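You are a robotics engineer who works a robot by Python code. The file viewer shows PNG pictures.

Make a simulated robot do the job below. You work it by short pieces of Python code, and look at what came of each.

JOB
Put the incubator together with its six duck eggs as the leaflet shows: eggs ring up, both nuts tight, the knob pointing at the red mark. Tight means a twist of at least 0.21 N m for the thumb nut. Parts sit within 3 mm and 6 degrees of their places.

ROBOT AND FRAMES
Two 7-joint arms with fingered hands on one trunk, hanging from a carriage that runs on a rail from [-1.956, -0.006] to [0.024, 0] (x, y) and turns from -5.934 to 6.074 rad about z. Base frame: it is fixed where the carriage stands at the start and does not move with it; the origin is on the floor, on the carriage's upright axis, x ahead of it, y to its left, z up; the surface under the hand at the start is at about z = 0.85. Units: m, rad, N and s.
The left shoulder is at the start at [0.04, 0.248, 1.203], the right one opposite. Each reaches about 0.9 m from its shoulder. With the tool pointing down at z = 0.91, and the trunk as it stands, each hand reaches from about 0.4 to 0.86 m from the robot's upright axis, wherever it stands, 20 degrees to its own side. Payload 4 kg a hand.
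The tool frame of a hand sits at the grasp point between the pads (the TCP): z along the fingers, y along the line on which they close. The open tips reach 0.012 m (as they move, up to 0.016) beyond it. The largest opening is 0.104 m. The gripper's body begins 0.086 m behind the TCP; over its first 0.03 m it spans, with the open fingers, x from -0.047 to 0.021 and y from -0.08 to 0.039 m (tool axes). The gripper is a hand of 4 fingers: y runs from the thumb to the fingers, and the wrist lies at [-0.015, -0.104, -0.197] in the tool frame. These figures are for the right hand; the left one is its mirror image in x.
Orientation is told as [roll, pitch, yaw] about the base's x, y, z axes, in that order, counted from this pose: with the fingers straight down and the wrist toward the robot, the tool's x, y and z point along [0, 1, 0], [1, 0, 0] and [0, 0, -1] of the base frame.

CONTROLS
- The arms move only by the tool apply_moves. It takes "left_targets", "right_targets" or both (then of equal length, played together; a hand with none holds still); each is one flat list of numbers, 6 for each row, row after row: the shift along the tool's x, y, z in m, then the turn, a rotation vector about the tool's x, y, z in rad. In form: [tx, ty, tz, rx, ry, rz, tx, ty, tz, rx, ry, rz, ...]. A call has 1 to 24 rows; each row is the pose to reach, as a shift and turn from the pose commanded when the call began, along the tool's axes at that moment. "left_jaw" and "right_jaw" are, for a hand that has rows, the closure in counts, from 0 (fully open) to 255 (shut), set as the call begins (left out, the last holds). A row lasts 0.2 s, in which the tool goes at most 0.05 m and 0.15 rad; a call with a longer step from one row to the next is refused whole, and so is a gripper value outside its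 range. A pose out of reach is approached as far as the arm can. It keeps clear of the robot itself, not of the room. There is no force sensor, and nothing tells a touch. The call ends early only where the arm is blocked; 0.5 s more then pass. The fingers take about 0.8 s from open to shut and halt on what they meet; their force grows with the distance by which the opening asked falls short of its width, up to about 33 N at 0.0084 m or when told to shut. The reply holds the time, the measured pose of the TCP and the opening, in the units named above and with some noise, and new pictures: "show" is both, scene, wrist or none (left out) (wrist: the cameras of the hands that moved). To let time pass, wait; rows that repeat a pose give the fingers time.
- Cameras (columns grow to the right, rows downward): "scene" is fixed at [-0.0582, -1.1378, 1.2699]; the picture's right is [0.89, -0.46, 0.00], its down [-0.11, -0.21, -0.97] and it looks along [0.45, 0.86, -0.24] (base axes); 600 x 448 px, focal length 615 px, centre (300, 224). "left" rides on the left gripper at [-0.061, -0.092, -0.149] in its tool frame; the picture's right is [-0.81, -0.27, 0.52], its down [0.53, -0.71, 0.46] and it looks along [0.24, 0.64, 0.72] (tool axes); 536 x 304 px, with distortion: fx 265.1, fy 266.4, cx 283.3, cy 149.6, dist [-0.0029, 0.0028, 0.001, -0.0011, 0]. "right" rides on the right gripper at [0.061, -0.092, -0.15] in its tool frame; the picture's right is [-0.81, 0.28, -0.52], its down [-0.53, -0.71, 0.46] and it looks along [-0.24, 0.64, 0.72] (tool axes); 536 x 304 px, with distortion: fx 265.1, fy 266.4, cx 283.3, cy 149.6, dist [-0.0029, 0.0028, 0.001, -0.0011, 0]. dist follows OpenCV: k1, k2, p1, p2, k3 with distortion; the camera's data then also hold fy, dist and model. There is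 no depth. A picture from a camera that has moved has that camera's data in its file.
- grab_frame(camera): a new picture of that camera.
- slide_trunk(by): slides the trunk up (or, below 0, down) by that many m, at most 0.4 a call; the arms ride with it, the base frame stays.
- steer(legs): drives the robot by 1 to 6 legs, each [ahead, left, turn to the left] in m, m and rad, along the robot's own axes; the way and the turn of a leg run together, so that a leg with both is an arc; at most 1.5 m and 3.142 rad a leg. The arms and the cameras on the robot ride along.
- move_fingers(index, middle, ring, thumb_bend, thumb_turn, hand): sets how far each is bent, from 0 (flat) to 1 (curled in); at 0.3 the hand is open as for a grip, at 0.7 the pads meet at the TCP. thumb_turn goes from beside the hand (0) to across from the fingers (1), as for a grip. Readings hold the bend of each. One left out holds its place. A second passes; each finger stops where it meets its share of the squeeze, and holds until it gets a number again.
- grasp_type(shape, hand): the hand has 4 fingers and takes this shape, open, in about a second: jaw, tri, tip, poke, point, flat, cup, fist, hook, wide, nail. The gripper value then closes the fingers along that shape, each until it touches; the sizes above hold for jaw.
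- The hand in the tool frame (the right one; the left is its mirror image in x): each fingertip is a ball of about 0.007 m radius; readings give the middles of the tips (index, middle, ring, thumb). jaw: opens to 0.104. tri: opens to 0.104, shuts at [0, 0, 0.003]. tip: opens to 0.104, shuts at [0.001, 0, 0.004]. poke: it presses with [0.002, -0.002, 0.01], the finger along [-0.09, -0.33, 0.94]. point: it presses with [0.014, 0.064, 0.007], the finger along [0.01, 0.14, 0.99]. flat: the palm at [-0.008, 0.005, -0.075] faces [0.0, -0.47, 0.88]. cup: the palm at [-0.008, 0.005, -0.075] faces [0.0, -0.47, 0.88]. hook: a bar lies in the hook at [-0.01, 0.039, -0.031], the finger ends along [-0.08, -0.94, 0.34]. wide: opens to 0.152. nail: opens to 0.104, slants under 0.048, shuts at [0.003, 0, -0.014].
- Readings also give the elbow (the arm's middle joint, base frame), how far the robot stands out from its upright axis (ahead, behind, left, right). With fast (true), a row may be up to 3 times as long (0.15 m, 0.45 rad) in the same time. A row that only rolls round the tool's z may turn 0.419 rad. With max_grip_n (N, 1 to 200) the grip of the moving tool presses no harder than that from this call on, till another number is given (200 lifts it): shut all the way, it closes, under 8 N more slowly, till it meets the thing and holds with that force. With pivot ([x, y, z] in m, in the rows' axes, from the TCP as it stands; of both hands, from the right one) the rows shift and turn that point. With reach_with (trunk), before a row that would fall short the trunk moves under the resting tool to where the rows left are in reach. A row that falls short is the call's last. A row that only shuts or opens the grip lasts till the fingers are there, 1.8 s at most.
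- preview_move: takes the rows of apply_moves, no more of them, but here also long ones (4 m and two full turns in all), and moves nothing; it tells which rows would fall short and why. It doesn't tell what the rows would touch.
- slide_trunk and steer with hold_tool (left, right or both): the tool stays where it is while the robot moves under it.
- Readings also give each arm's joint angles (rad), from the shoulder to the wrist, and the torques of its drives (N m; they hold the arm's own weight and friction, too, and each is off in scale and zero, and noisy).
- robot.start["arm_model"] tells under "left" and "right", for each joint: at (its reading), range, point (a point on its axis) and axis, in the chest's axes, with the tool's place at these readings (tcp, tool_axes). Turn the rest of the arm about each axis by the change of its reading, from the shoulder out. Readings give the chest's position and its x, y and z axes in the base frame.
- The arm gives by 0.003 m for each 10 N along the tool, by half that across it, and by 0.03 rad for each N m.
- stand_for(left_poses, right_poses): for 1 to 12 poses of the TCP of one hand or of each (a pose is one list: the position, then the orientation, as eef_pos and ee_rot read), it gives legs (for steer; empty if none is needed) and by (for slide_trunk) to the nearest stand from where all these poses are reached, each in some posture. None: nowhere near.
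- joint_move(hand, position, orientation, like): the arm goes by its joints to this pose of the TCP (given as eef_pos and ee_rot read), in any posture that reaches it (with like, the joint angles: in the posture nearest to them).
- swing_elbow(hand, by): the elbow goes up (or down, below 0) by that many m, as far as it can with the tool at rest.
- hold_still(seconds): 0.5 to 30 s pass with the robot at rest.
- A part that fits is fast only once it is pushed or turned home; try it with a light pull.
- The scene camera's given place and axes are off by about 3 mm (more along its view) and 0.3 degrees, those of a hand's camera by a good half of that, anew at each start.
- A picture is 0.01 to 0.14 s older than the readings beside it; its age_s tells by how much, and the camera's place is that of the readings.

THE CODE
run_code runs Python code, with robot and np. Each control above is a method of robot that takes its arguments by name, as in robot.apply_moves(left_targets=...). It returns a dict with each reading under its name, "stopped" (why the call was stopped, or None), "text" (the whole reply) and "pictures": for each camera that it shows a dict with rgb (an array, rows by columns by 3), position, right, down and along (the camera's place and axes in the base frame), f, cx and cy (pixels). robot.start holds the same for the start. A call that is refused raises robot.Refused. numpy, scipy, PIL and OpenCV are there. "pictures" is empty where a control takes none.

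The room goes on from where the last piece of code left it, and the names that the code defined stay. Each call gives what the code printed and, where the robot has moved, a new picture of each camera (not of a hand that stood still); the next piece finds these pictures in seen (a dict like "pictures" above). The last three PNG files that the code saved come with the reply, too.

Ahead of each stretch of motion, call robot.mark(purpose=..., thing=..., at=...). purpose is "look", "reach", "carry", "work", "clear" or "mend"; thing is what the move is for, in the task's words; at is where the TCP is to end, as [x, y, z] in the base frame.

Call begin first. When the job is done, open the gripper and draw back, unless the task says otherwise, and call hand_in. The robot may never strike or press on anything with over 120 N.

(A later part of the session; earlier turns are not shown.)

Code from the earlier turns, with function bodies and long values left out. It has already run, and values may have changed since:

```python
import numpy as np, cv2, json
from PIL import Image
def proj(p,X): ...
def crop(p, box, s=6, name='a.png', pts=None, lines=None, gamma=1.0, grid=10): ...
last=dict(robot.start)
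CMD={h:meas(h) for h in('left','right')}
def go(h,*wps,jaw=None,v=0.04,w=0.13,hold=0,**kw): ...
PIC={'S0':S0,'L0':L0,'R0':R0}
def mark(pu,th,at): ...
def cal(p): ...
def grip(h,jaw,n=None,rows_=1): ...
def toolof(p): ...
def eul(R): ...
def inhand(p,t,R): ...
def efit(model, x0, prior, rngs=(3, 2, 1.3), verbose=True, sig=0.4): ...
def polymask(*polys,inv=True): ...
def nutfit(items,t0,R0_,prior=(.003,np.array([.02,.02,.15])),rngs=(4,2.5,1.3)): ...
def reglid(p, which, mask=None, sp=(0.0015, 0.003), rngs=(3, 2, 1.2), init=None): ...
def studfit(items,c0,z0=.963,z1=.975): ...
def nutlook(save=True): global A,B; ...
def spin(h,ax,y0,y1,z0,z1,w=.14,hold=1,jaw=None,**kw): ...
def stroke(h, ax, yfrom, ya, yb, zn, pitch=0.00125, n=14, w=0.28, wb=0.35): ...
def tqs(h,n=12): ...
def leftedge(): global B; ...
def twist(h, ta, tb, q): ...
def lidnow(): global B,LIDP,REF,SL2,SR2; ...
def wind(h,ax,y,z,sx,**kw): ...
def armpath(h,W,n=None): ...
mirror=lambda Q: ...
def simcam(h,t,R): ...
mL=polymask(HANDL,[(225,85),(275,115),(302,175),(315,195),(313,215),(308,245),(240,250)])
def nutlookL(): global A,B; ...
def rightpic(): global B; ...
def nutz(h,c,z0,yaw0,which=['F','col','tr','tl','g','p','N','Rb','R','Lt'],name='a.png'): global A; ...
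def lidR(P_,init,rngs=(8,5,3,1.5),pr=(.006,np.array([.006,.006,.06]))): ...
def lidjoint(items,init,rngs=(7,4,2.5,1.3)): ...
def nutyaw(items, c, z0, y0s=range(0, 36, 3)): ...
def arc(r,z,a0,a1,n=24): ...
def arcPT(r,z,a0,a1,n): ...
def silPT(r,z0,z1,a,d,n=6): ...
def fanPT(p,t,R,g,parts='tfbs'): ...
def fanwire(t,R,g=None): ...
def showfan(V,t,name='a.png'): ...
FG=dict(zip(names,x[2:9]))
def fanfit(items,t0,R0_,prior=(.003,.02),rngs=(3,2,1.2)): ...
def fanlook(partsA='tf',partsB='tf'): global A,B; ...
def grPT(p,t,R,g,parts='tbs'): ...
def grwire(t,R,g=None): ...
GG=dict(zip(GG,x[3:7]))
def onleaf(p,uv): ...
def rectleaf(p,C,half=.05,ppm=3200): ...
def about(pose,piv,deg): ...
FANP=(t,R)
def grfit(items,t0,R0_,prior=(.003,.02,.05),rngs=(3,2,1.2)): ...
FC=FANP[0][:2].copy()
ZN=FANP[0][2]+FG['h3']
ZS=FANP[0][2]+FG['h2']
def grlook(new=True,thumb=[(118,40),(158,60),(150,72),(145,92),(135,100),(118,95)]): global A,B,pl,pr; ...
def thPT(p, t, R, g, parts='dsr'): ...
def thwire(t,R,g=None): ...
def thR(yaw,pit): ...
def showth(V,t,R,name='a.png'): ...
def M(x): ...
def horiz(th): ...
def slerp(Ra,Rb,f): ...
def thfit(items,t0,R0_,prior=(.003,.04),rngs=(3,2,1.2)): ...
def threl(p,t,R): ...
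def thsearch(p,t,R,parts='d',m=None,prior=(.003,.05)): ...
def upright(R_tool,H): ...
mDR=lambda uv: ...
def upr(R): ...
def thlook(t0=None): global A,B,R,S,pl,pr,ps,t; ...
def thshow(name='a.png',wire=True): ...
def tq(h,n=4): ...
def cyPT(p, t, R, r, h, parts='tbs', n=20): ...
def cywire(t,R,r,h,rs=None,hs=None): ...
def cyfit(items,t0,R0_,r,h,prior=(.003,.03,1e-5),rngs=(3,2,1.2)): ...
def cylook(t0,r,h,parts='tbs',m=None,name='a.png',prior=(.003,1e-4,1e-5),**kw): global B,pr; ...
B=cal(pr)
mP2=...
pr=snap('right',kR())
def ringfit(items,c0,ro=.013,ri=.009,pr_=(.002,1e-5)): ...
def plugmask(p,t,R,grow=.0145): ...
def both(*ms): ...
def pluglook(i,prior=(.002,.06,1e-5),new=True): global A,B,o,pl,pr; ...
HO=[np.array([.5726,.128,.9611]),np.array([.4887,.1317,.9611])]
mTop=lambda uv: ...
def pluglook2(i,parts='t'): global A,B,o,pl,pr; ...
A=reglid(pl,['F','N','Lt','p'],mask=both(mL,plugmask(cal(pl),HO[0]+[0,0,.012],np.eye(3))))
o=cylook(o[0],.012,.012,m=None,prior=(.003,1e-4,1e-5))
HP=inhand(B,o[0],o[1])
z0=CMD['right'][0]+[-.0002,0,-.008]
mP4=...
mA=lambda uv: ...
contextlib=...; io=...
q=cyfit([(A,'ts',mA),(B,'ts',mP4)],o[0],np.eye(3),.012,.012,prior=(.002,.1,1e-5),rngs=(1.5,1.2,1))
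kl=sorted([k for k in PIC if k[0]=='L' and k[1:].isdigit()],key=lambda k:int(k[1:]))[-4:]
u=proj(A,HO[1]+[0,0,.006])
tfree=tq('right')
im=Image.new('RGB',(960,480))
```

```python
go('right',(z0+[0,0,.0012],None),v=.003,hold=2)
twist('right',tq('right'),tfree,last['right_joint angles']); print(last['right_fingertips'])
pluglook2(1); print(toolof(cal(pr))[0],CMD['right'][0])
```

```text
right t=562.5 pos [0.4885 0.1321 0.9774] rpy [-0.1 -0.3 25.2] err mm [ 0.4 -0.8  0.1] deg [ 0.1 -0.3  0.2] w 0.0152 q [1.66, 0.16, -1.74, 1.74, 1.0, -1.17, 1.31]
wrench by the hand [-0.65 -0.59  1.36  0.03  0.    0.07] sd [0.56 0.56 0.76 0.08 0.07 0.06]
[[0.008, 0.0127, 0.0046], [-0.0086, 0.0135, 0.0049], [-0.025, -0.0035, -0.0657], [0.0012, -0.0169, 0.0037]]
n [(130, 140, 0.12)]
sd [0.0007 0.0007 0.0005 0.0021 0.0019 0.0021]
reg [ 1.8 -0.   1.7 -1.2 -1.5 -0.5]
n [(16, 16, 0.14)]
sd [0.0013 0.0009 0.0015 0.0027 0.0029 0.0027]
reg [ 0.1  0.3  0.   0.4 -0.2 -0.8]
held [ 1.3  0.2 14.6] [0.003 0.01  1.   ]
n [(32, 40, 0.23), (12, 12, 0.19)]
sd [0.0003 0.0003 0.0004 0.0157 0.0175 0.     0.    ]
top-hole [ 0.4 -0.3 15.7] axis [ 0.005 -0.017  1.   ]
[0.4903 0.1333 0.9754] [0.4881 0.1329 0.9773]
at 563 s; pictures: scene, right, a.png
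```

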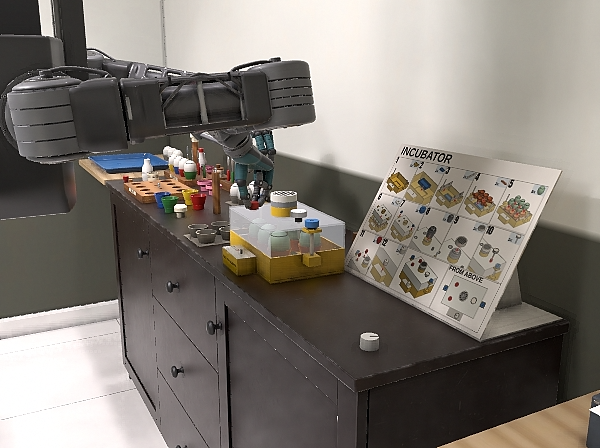

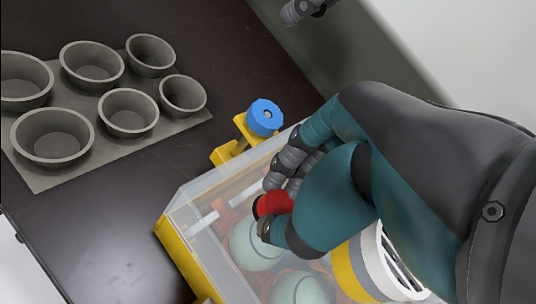

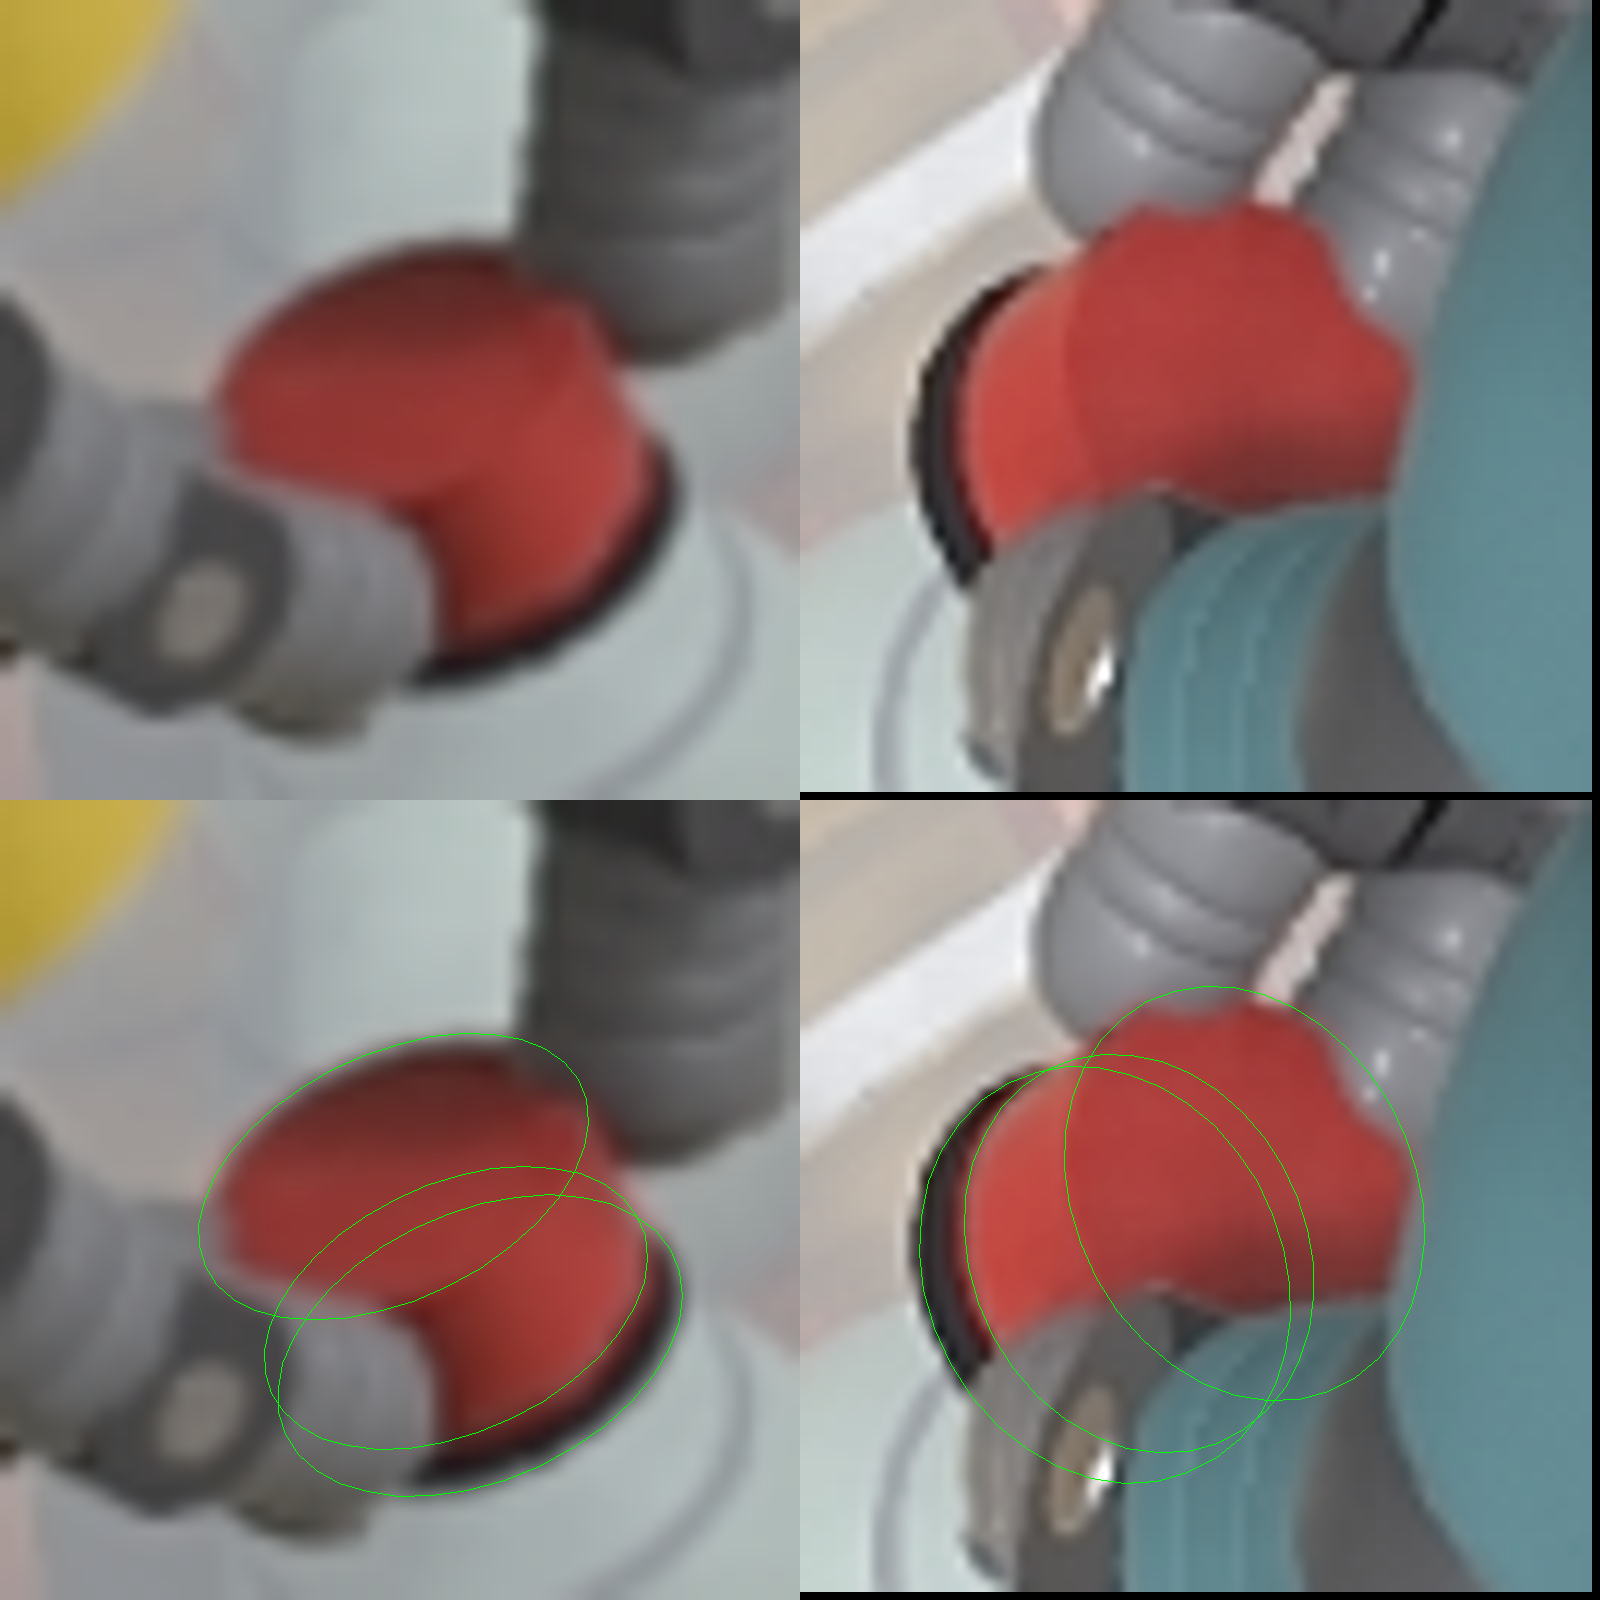

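```python
for k,p in PIC.items():
    if 'cmd' in p and np.hypot(p['cmd'][0][0]-.5265,p['cmd'][0][1]-.052)<.02 and p['cmd'][0][2]>.96:
        print(k,p['cam'],np.round(p['cmd'][0],4),np.round((p['tcp'][0]-p['cmd'][0])*1000,1),np.round(eul(p['cmd'][1]),1),'gap',round(p['tips'][0][1]-p['tips'][3][1],4))
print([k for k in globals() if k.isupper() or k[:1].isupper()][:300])
```

```text
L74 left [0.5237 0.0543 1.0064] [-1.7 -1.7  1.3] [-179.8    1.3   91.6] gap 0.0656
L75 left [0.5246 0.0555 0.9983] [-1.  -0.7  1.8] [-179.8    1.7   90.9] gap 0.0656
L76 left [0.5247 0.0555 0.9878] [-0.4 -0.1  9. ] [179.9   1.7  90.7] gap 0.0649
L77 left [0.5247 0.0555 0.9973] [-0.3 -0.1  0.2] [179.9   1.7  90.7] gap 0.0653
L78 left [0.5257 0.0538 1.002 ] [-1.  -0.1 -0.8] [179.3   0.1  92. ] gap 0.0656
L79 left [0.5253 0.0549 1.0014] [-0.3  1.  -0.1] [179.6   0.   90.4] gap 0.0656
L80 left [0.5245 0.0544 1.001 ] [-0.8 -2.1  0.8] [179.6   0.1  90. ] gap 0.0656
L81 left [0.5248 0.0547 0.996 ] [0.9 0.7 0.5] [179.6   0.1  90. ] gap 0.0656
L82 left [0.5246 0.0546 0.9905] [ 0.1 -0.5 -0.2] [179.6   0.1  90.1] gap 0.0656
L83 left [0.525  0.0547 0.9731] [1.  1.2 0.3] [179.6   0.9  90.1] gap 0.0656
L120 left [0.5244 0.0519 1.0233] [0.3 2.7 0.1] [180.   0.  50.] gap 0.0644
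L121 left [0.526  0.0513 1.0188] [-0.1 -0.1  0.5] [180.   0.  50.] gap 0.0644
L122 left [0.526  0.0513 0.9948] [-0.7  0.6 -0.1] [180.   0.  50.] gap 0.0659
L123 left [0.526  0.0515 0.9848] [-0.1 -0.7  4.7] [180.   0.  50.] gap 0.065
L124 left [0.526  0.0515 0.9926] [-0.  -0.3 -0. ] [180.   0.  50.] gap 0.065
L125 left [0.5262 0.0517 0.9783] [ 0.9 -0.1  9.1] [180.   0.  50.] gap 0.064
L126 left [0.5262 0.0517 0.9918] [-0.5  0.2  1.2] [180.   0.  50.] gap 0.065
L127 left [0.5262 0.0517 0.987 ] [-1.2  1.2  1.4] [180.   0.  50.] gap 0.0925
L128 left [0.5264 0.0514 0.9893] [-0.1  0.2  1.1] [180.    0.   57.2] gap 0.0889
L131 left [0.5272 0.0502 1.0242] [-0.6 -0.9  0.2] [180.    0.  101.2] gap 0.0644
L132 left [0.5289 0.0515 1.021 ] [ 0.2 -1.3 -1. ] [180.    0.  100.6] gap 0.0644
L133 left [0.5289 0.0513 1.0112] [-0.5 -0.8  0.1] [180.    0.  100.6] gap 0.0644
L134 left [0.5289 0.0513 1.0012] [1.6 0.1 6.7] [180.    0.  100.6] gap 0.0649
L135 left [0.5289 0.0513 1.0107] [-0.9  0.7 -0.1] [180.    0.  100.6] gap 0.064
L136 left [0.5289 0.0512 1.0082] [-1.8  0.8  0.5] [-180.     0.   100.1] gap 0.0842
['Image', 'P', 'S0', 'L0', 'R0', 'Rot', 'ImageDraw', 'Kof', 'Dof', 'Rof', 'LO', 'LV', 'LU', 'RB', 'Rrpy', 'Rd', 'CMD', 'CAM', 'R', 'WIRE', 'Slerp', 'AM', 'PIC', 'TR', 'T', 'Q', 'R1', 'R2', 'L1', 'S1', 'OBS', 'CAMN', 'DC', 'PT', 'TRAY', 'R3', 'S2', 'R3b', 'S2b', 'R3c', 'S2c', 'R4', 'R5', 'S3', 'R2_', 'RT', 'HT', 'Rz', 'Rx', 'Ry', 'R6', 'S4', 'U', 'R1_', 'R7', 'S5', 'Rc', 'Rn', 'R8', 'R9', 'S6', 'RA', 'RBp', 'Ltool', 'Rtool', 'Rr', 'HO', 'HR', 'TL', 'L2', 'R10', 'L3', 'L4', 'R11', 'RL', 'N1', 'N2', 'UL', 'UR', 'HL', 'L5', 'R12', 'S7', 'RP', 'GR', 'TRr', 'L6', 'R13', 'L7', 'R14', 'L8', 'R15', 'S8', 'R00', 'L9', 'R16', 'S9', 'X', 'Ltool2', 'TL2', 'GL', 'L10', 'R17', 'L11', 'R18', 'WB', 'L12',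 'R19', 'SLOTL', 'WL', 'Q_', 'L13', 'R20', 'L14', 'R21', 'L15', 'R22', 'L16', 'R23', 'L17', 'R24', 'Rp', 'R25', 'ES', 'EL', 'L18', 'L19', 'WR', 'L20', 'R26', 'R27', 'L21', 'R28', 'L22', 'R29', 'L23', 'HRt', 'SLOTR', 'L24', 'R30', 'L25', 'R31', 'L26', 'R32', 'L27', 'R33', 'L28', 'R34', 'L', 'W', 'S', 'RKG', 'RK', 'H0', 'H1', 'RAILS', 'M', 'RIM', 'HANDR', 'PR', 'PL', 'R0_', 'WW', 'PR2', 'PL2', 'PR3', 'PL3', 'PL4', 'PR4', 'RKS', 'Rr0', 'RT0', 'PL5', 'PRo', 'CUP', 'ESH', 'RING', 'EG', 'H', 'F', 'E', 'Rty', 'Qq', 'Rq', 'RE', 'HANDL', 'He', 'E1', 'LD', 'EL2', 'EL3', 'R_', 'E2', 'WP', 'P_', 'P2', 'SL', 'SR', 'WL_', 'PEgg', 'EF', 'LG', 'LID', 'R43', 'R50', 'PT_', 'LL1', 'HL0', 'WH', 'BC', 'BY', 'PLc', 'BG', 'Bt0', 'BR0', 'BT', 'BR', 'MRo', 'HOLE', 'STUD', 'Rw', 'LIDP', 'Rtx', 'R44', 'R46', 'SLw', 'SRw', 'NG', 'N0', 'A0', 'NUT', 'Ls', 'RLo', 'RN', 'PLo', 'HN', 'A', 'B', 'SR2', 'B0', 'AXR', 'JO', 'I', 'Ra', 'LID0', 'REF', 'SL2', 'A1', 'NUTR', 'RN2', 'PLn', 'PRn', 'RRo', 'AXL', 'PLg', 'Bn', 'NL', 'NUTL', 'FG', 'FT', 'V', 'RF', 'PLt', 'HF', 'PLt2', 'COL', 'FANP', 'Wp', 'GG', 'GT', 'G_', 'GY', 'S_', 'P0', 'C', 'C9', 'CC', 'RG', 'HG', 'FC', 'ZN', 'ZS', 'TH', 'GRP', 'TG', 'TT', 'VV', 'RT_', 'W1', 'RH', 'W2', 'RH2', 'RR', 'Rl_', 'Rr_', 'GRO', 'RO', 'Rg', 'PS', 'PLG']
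at 563 s; pictures: none, as the robot has not moved
```

```python
for i in range(3):
    r=robot.grab_frame(camera='left'); print([k for k in r.keys()] if i==0 else '', r.get('right_joint torques'), r.get('right_eef_pos'), r.get('time'))
print(r['text'][:800])
r=robot.preview_move(right_targets=[0,0,0,0,0,0]); print(list(r.keys()), r.get('right_joint torques'))
```

```text
['stopped', 'text', 'taken', 'pictures'] None None None
 None None None
 None None None
taken
['stopped', 'text', 'every row is in reach', 'right fingertips at the last pose, as now bent (base frame)', 'pictures'] None
at 563 s; pictures: scene
```

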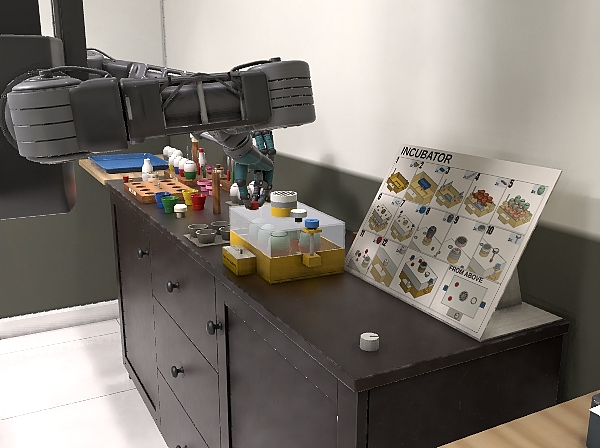

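```python
mark('mend','plug',z0)
zc=CMD['right'][0].copy()
go('right',(zc+[0,0,.018],None),(zc+[0,0,.0075],None),v=.006,hold=1)
HP=(np.array([-.0004,-.0008,-.0005]),HP[1])
pluglook(1)
```

```text
right t=564.2 pos [0.488  0.1334 0.9849] rpy [-0.1 -0.2 25.2] err mm [-0.1  0.5  0.1] deg [ 0.  -0.2  0.2] w 0.0146 q [1.68, 0.17, -1.74, 1.74, 1.02, -1.17, 1.3]
n [(143, 151, 0.12)]
sd [0.0007 0.0006 0.0005 0.0021 0.0019 0.002 ]
reg [ 1.9 -0.1  1.6 -1.3 -1.5 -1.1]
n [(21, 21, 0.12)]
sd [0.0006 0.0006 0.0014 0.0027 0.0028 0.0028]
reg [ 1.1  0.3 -0.1  0.6  0.4 -1.1]
held [ 0.3  0.4 24.1] [0.003 0.012 1.   ]
n [(58, 68, 0.17), (16, 16, 0.21)]
sd [0.0002 0.0003 0.0003 0.0204 0.0276 0.     0.    ]
top-hole [ 0.3 -0.9 23. ] axis [-0.014 -0.036  0.999] stem end [ 0.6 -0.2  3. ]
at 564 s; pictures: scene, right, a.png
```

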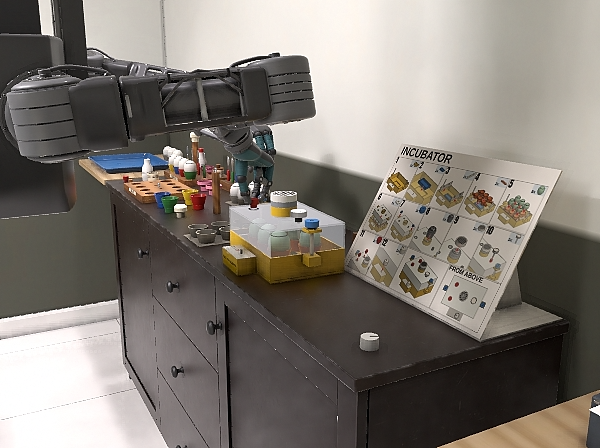

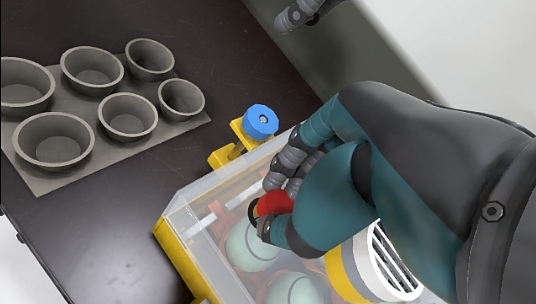

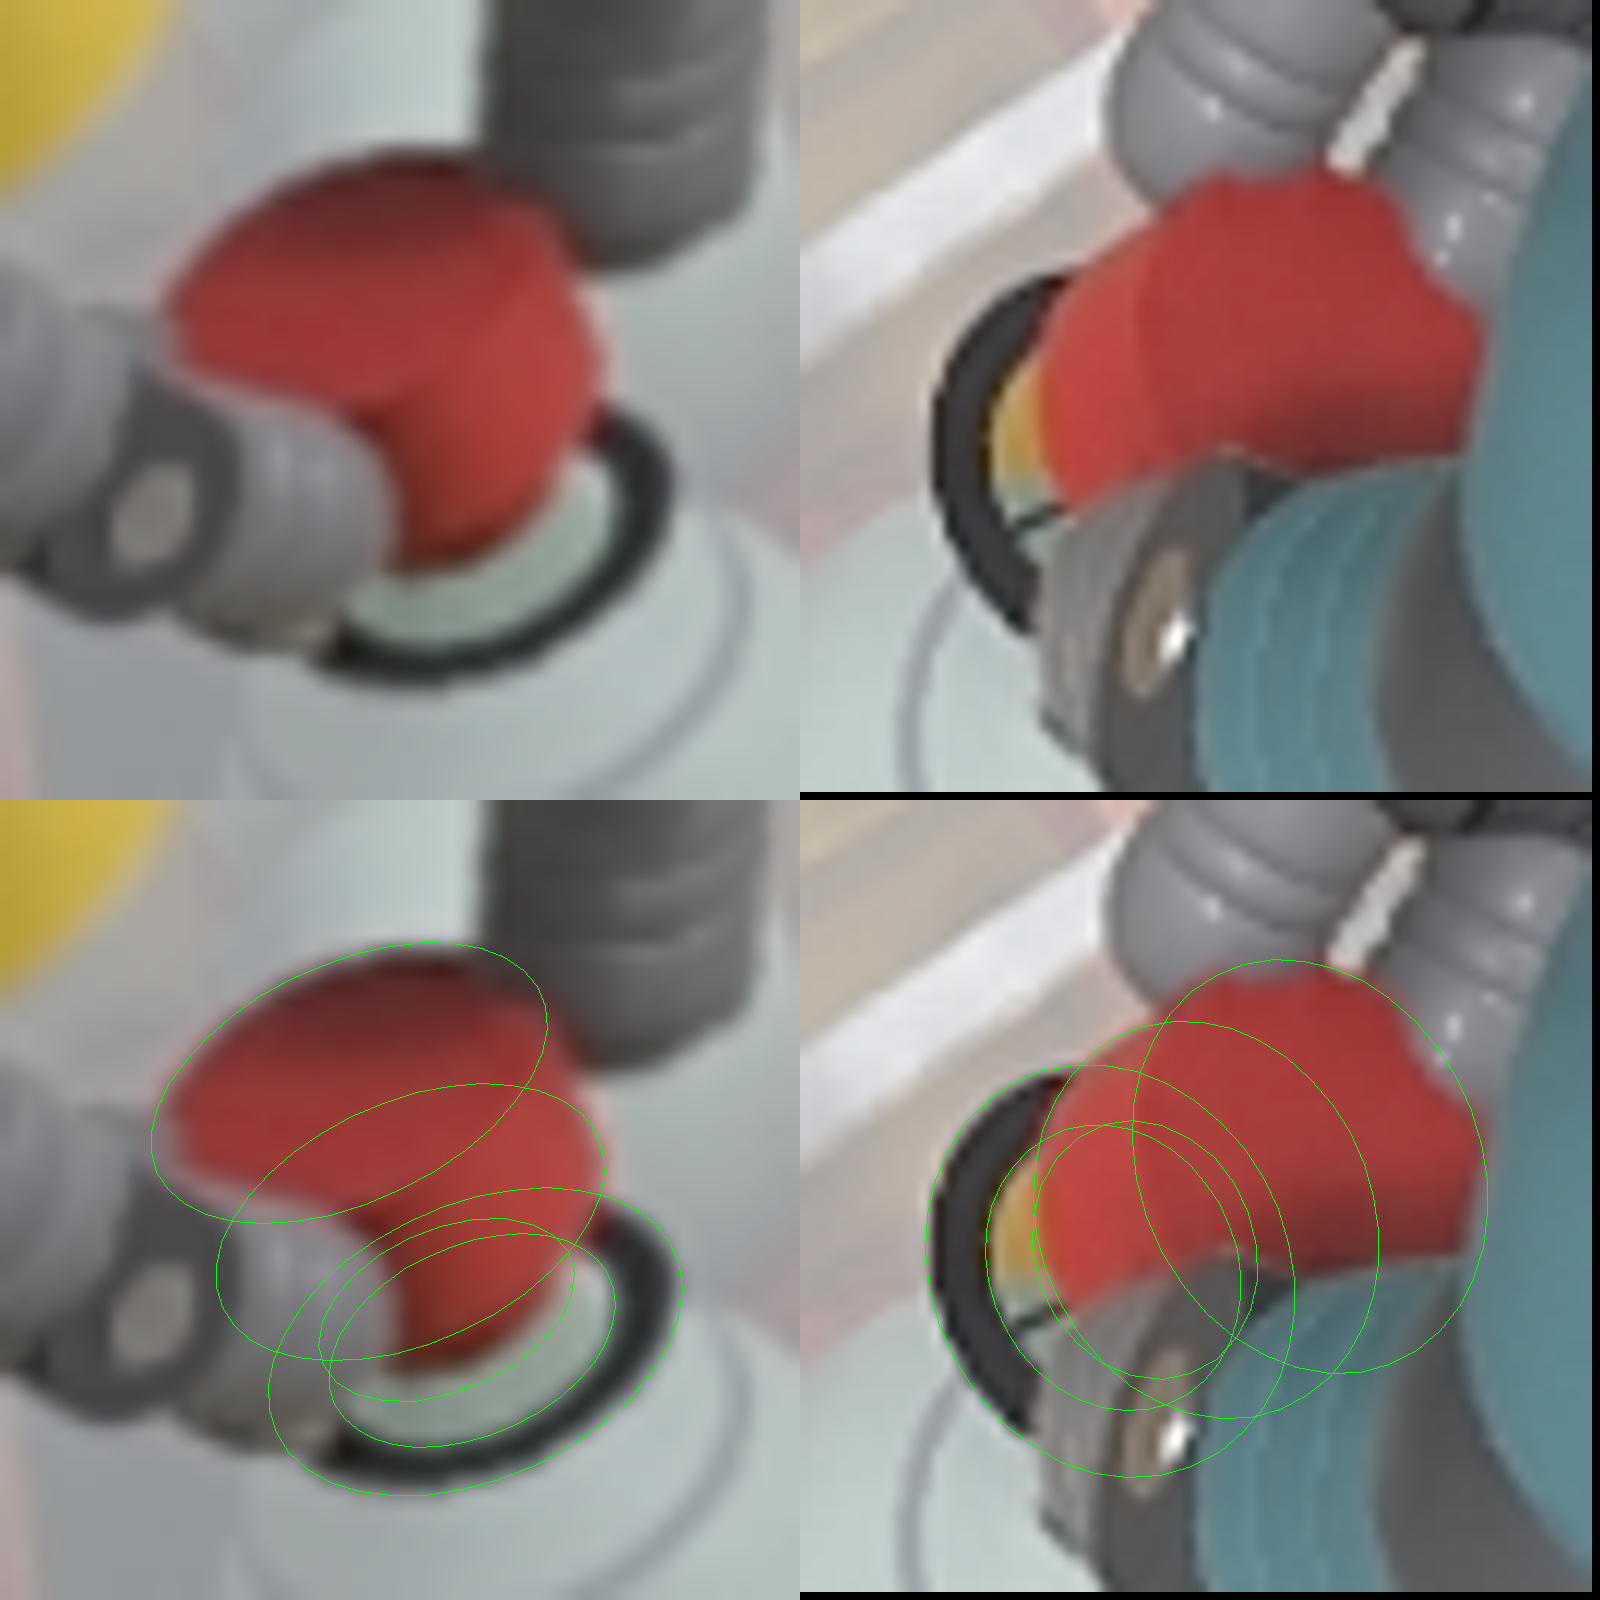

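```python
go('right',(CMD['right'][0]+[-.0001,.0002,-.0083],None),v=.0025,hold=1)
pluglook2(1); im1=Image.open('a.png').crop((0,0,1600,800))
grip('right',188)
pluglook2(1); im2=Image.open('a.png').crop((0,0,1600,800))
im=Image.new('RGB',(1600,1600)); im.paste(im1,(0,0)); im.paste(im2,(0,800)); im.save('b.png')
print('in hand',inhand(B,o[0],o[1])[0]*1000)
```

```text
right t=565.5 pos [0.4888 0.1336 0.977 ] rpy [-0.1 -0.3 25.3] err mm [0.8 0.5 0.5] deg [ 0.1 -0.3  0.3] w 0.0146 q [1.67, 0.16, -1.75, 1.74, 1.0, -1.16, 1.31]
n [(127, 138, 0.11)]
sd [0.0008 0.0007 0.0005 0.0021 0.002  0.0021]
reg [ 1.7 -0.1  1.7 -1.6 -0.8 -1.3]
n [(14, 14, 0.09)]
sd [0.0013 0.0009 0.0015 0.0027 0.0029 0.0028]
reg [ 0.9  1.6  0.1 -0.9  0.5 -0.6]
held [ 0.6  0.7 14.8] [0.005 0.01  1.   ]
n [(32, 40, 0.24), (14, 14, 0.22)]
sd [0.0003 0.0004 0.0004 0.016  0.0168 0.     0.    ]
top-hole [ 0.3 -0.4 14.8] axis [ 0.008 -0.019  1.   ]
right t=566.7 pos [0.4889 0.1334 0.977 ] rpy [-0.1 -0.3 25.2] err mm [0.9 0.3 0.5] deg [ 0.1 -0.3  0.2] w 0.0265 q [1.67, 0.16, -1.75, 1.74, 1.0, -1.16, 1.31]
tips [[0.009, 0.0209, 0.004], [-0.0105, 0.0207, 0.0037], [-0.0253, -0.0071, -0.0562], [0.0003, -0.0223, 0.0026]] [0.59, 0.59, 0.96, 0.6, 1.0]
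n [(130, 138, 0.11)]
sd [0.0008 0.0007 0.0005 0.0021 0.002  0.0021]
reg [ 1.7 -0.   1.7 -1.2 -1.1 -0.7]
n [(10, 15, 0.07)]
sd [0.0013 0.0009 0.0015 0.0028 0.0029 0.0028]
reg [ 0.2  0.3  0.  -0.3  0.1 -0.1]
held [ 0.7  2.1 15.1] [0.005 0.009 1.   ]
n [(37, 40, 0.18), (13, 14, 0.16)]
sd [0.0002 0.0003 0.0004 0.0152 0.0165 0.     0.    ]
top-hole [-0.6  1.6 14.5] axis [ 0.001 -0.006  1.   ]
in hand [-0.2671 -2.2086  0.0508]
at 567 s; pictures: scene, right, a.png, b.png
```

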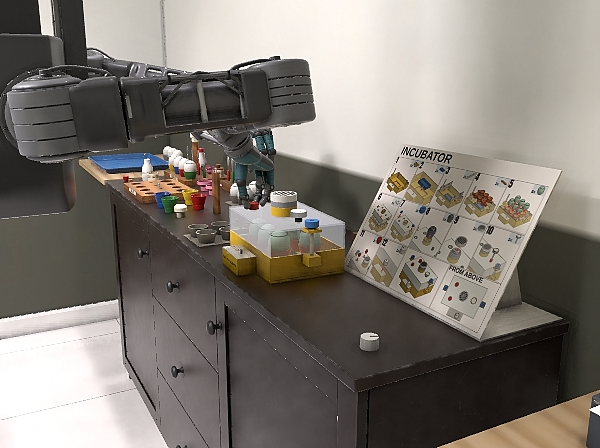

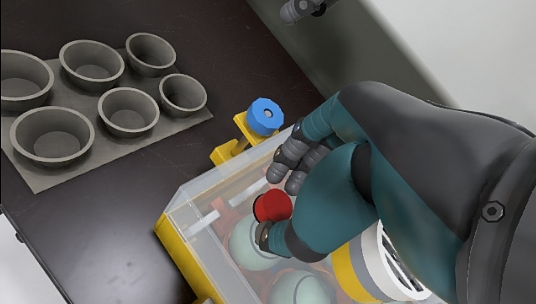

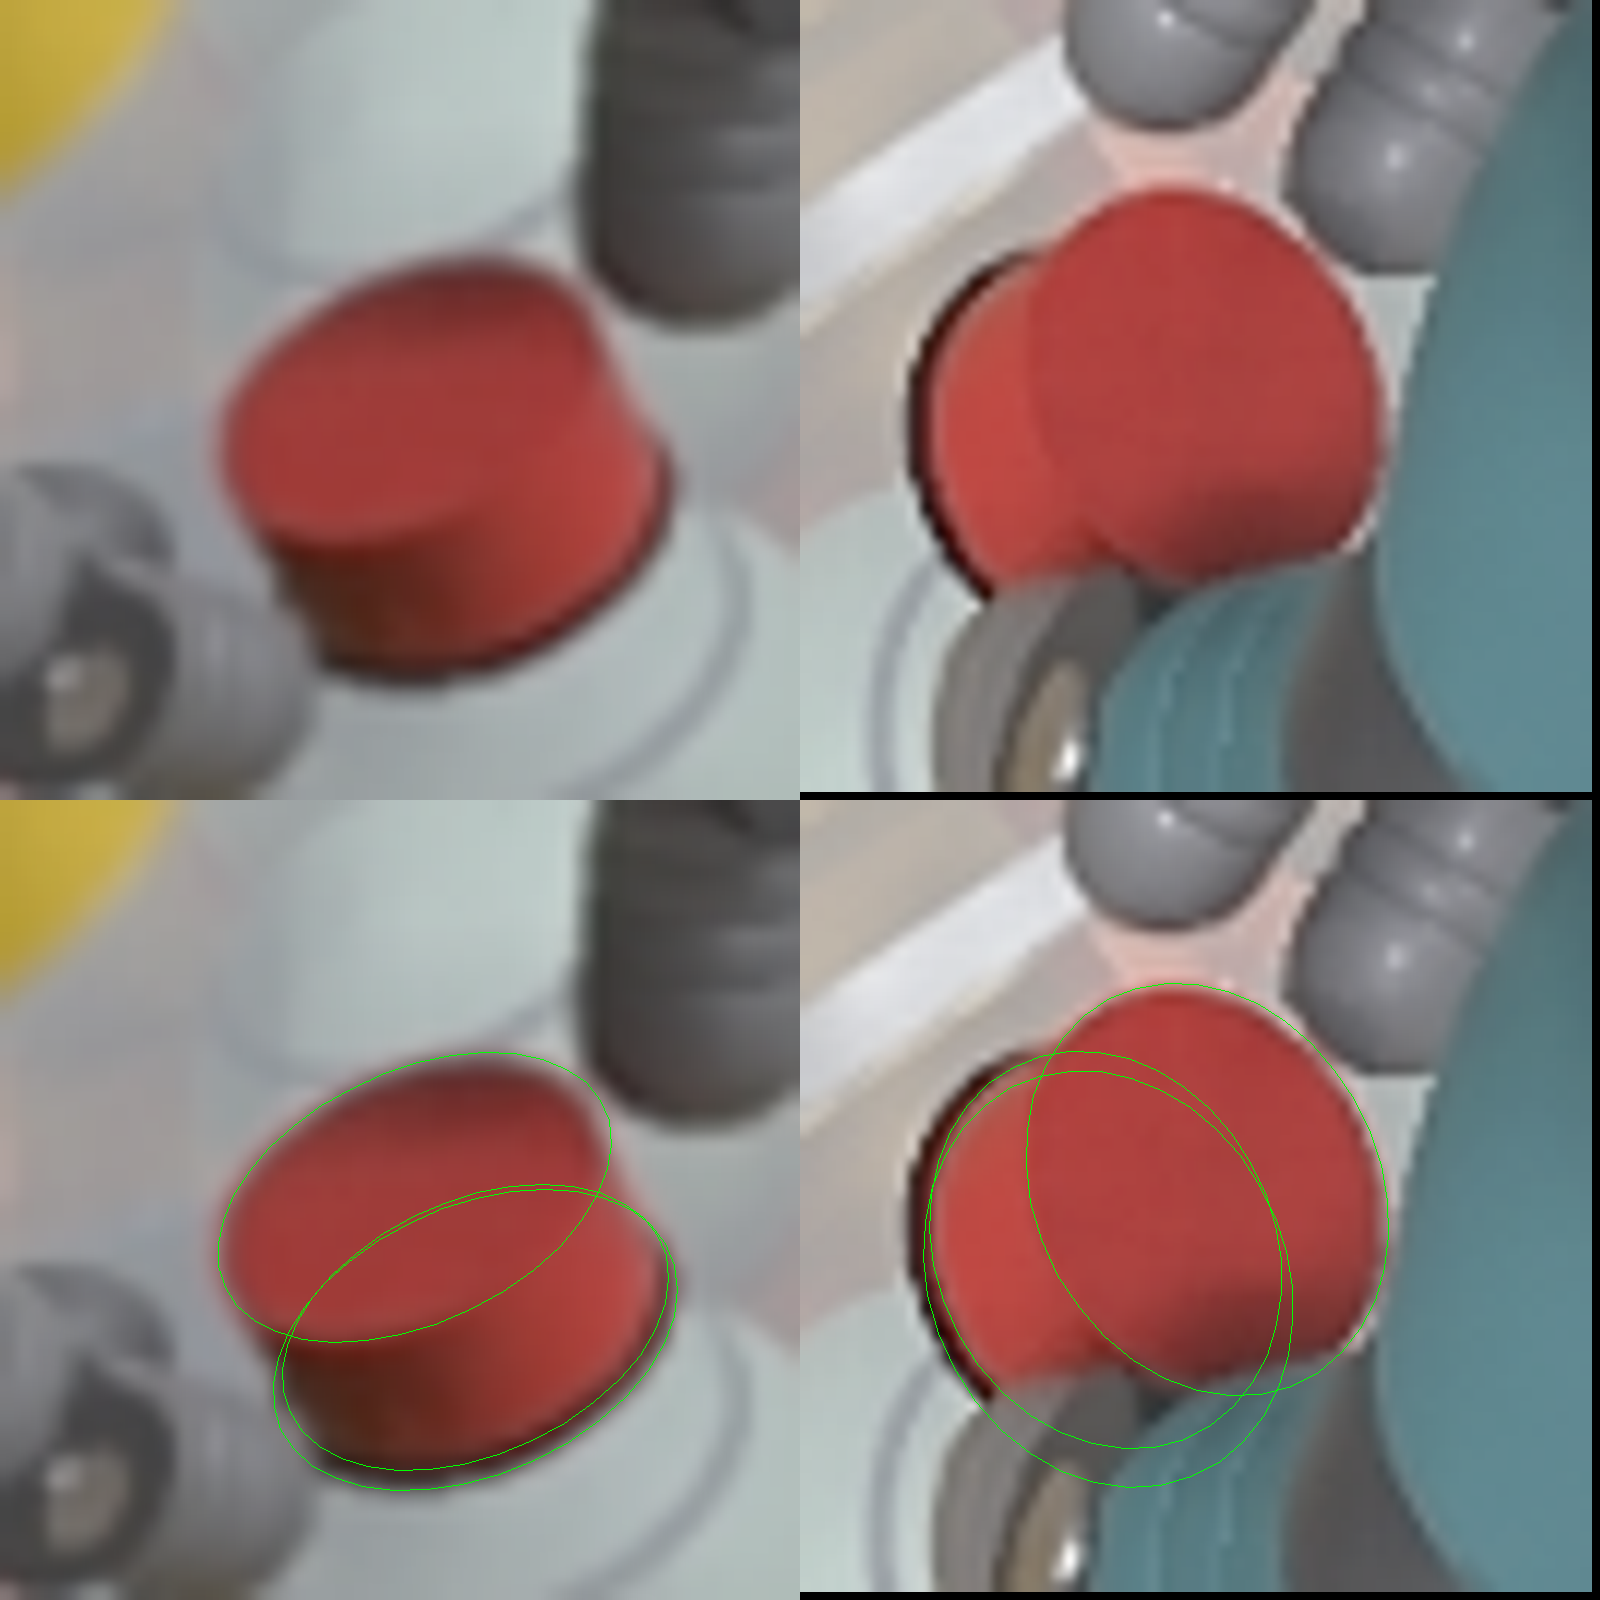

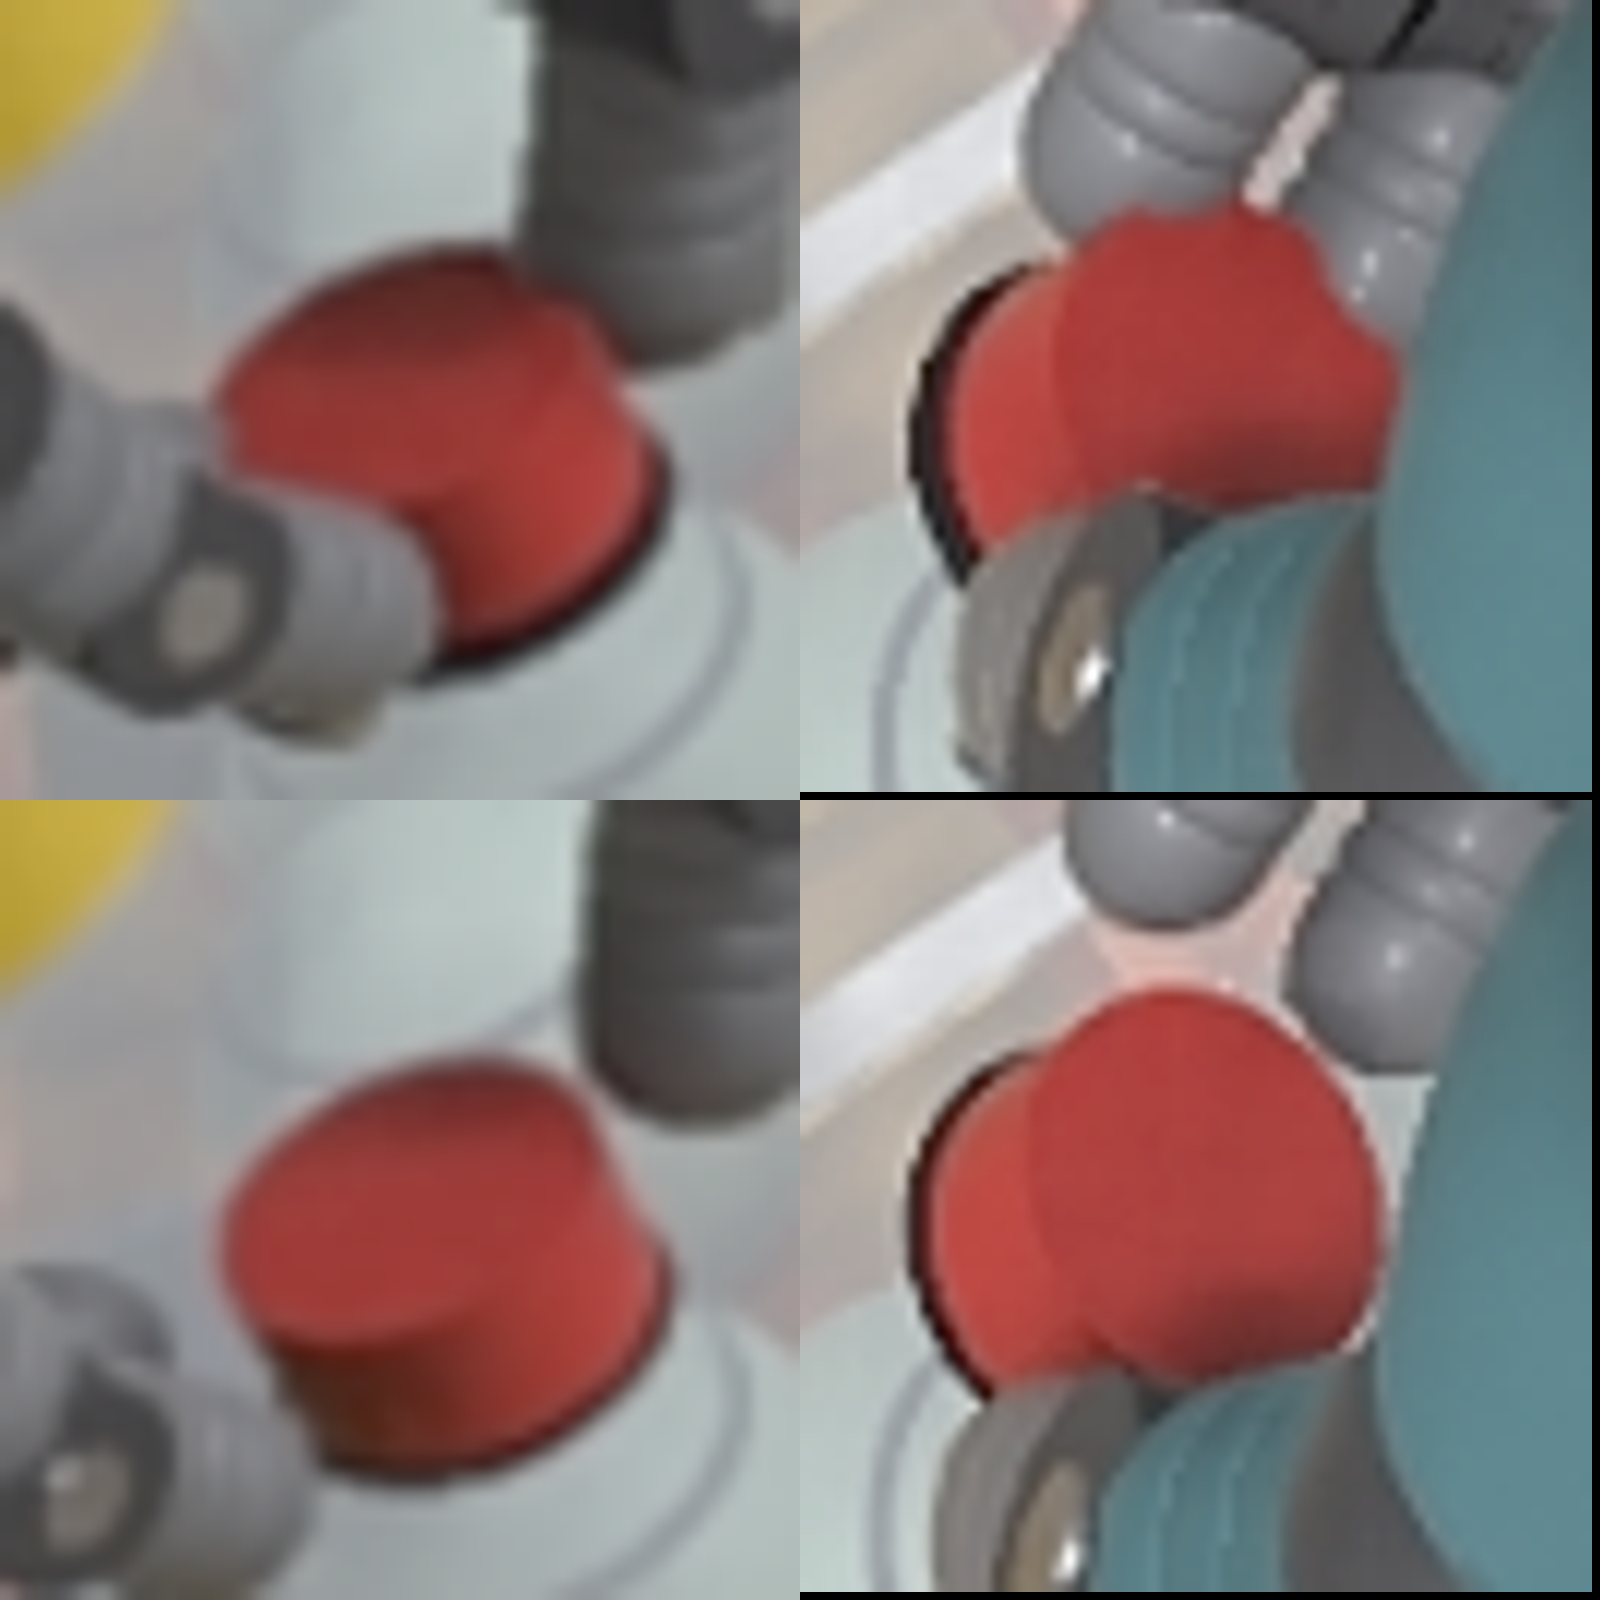

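```python
def hfit(p,c,r,h,parts,m=None,z0=0,lat=1e-5,rngs=(2.5,1.5,1)):
    P0,T0=cyPT(p,c+[0,0,z0],np.eye(3),r,h,parts); k=np.ones(len(P0),bool) if m is None else m(proj(p,P0)); P0,T0=P0[k],T0[k]
    x=efit(lambda x:[(p,P0+x,T0)],np.zeros(3),[lat,lat,.003],rngs,verbose=False); return (x+[0,0,z0])*1000
print('plug 2 free',hfit(A,HO[1],.012,.012,'t',z0=.013),hfit(A,HO[1],.012,.012,'t',z0=.013,lat=.0005))
with contextlib.redirect_stdout(io.StringIO()):
    kl=sorted([k for k in PIC if k[0]=='L' and k[1:].isdigit()],key=lambda k:int(k[1:]))[-13:]
    AS={k:reglid(PIC[k],['F','N','Lt'],mask=mL) for k in kl}
for k in kl:
    print(k,'plug1',hfit(AS[k],HO[0],.012,.012,'t',z0=.012)[2].round(1),'plug2',hfit(AS[k],HO[1],.012,.012,'f',z0=.013)[2].round(1))
print(FANP,FG,GG,ZN,ZS,FC)
```

```text
plug 2 free [-0.0001 -0.     13.1685] [-0.1112 -0.0679 13.1282]
L157 plug1 14.3 plug2 14.9
L158 plug1 11.6 plug2 14.2
L159 plug1 11.7 plug2 14.5
L160 plug1 11.6 plug2 14.1
L161 plug1 11.7 plug2 14.3
L162 plug1 11.7 plug2 11.5
L163 plug1 14.0 plug2 14.7
L164 plug1 14.2 plug2 15.9
L165 plug1 11.6 plug2 11.4
L166 plug1 14.1 plug2 13.8
L167 plug1 14.1 plug2 12.6
L168 plug1 14.1 plug2 14.6
L169 plug1 14.1 plug2 15.9
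(array([0.5273, 0.0518, 0.9551]), array([[ 0.9916, -0.1293, -0.0084],
       [ 0.1293,  0.9916,  0.0053],
       [ 0.0076, -0.0064,  1.    ]])) {'r1': np.float64(0.023999521162545875), 'h1': np.float64(0.026579176798107486), 'r2': np.float64(0.029158302265032344), 'h2': np.float64(0.038463646285507955), 'r3': np.float64(0.024067515978690984), 'r4': np.float64(0.020848305688472048), 'h3': np.float64(0.04800726498125301)} {'ro': np.float64(0.029133692797867428), 'h': np.float64(0.013229128403335712), 'p': np.float64(0.009012289016990868), 'w': np.float64(0.003211671266458683)} 1.0031390310201405 0.9935954123243953 [0.5273 0.0518]
at 567 s; pictures: none, as the robot has not moved
```

```python
im=Image.new('RGB',(1920,1280))
for i,k in enumerate(['L156','L157','L158','L162','L165','L169']):
    with contextlib.redirect_stdout(io.StringIO()):
        a=reglid(PIC[k],['F','N','Lt','p'],mask=both(mL,plugmask(cal(PIC[k]),HO[0]+[0,0,.012],np.eye(3))))
    u=proj(a,HO[0]+[0,0,.006]); print(k,u.round(2),proj(AS.get(k,a),HO[0]+[0,0,.006]).round(2),hfit(a,HO[0],.012,.012,'tb',z0=.012,rngs=(1.2,1)).round(1))
    im.paste(crop(a,(300,112,332,144),20,None,grid=10,gamma=.7,lines=cywire(HO[0]+[0,0,.012],np.eye(3),.012,.012) if i%2 else None),((i%3)*640,(i//3)*640))
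im.save('a.png')
```

```text
L156 [315.52 129.24] [315.52 129.24] [ 0.   0.  11.5]
L157 [316.1  129.08] [316.19 131.16] [-0.  -0.  11.5]
L158 [315.87 129.01] [315.98 128.83] [-0.  -0.  11.4]
L162 [316.08 129.09] [316.1  129.04] [ 0.   0.  11.6]
L165 [316.21 128.92] [316.24 128.89] [ 0.   0.  11.4]
L169 [315.59 129.16] [315.48 131.31] [ 0.   0.  11.6]
at 567 s; pictures: a.png
```

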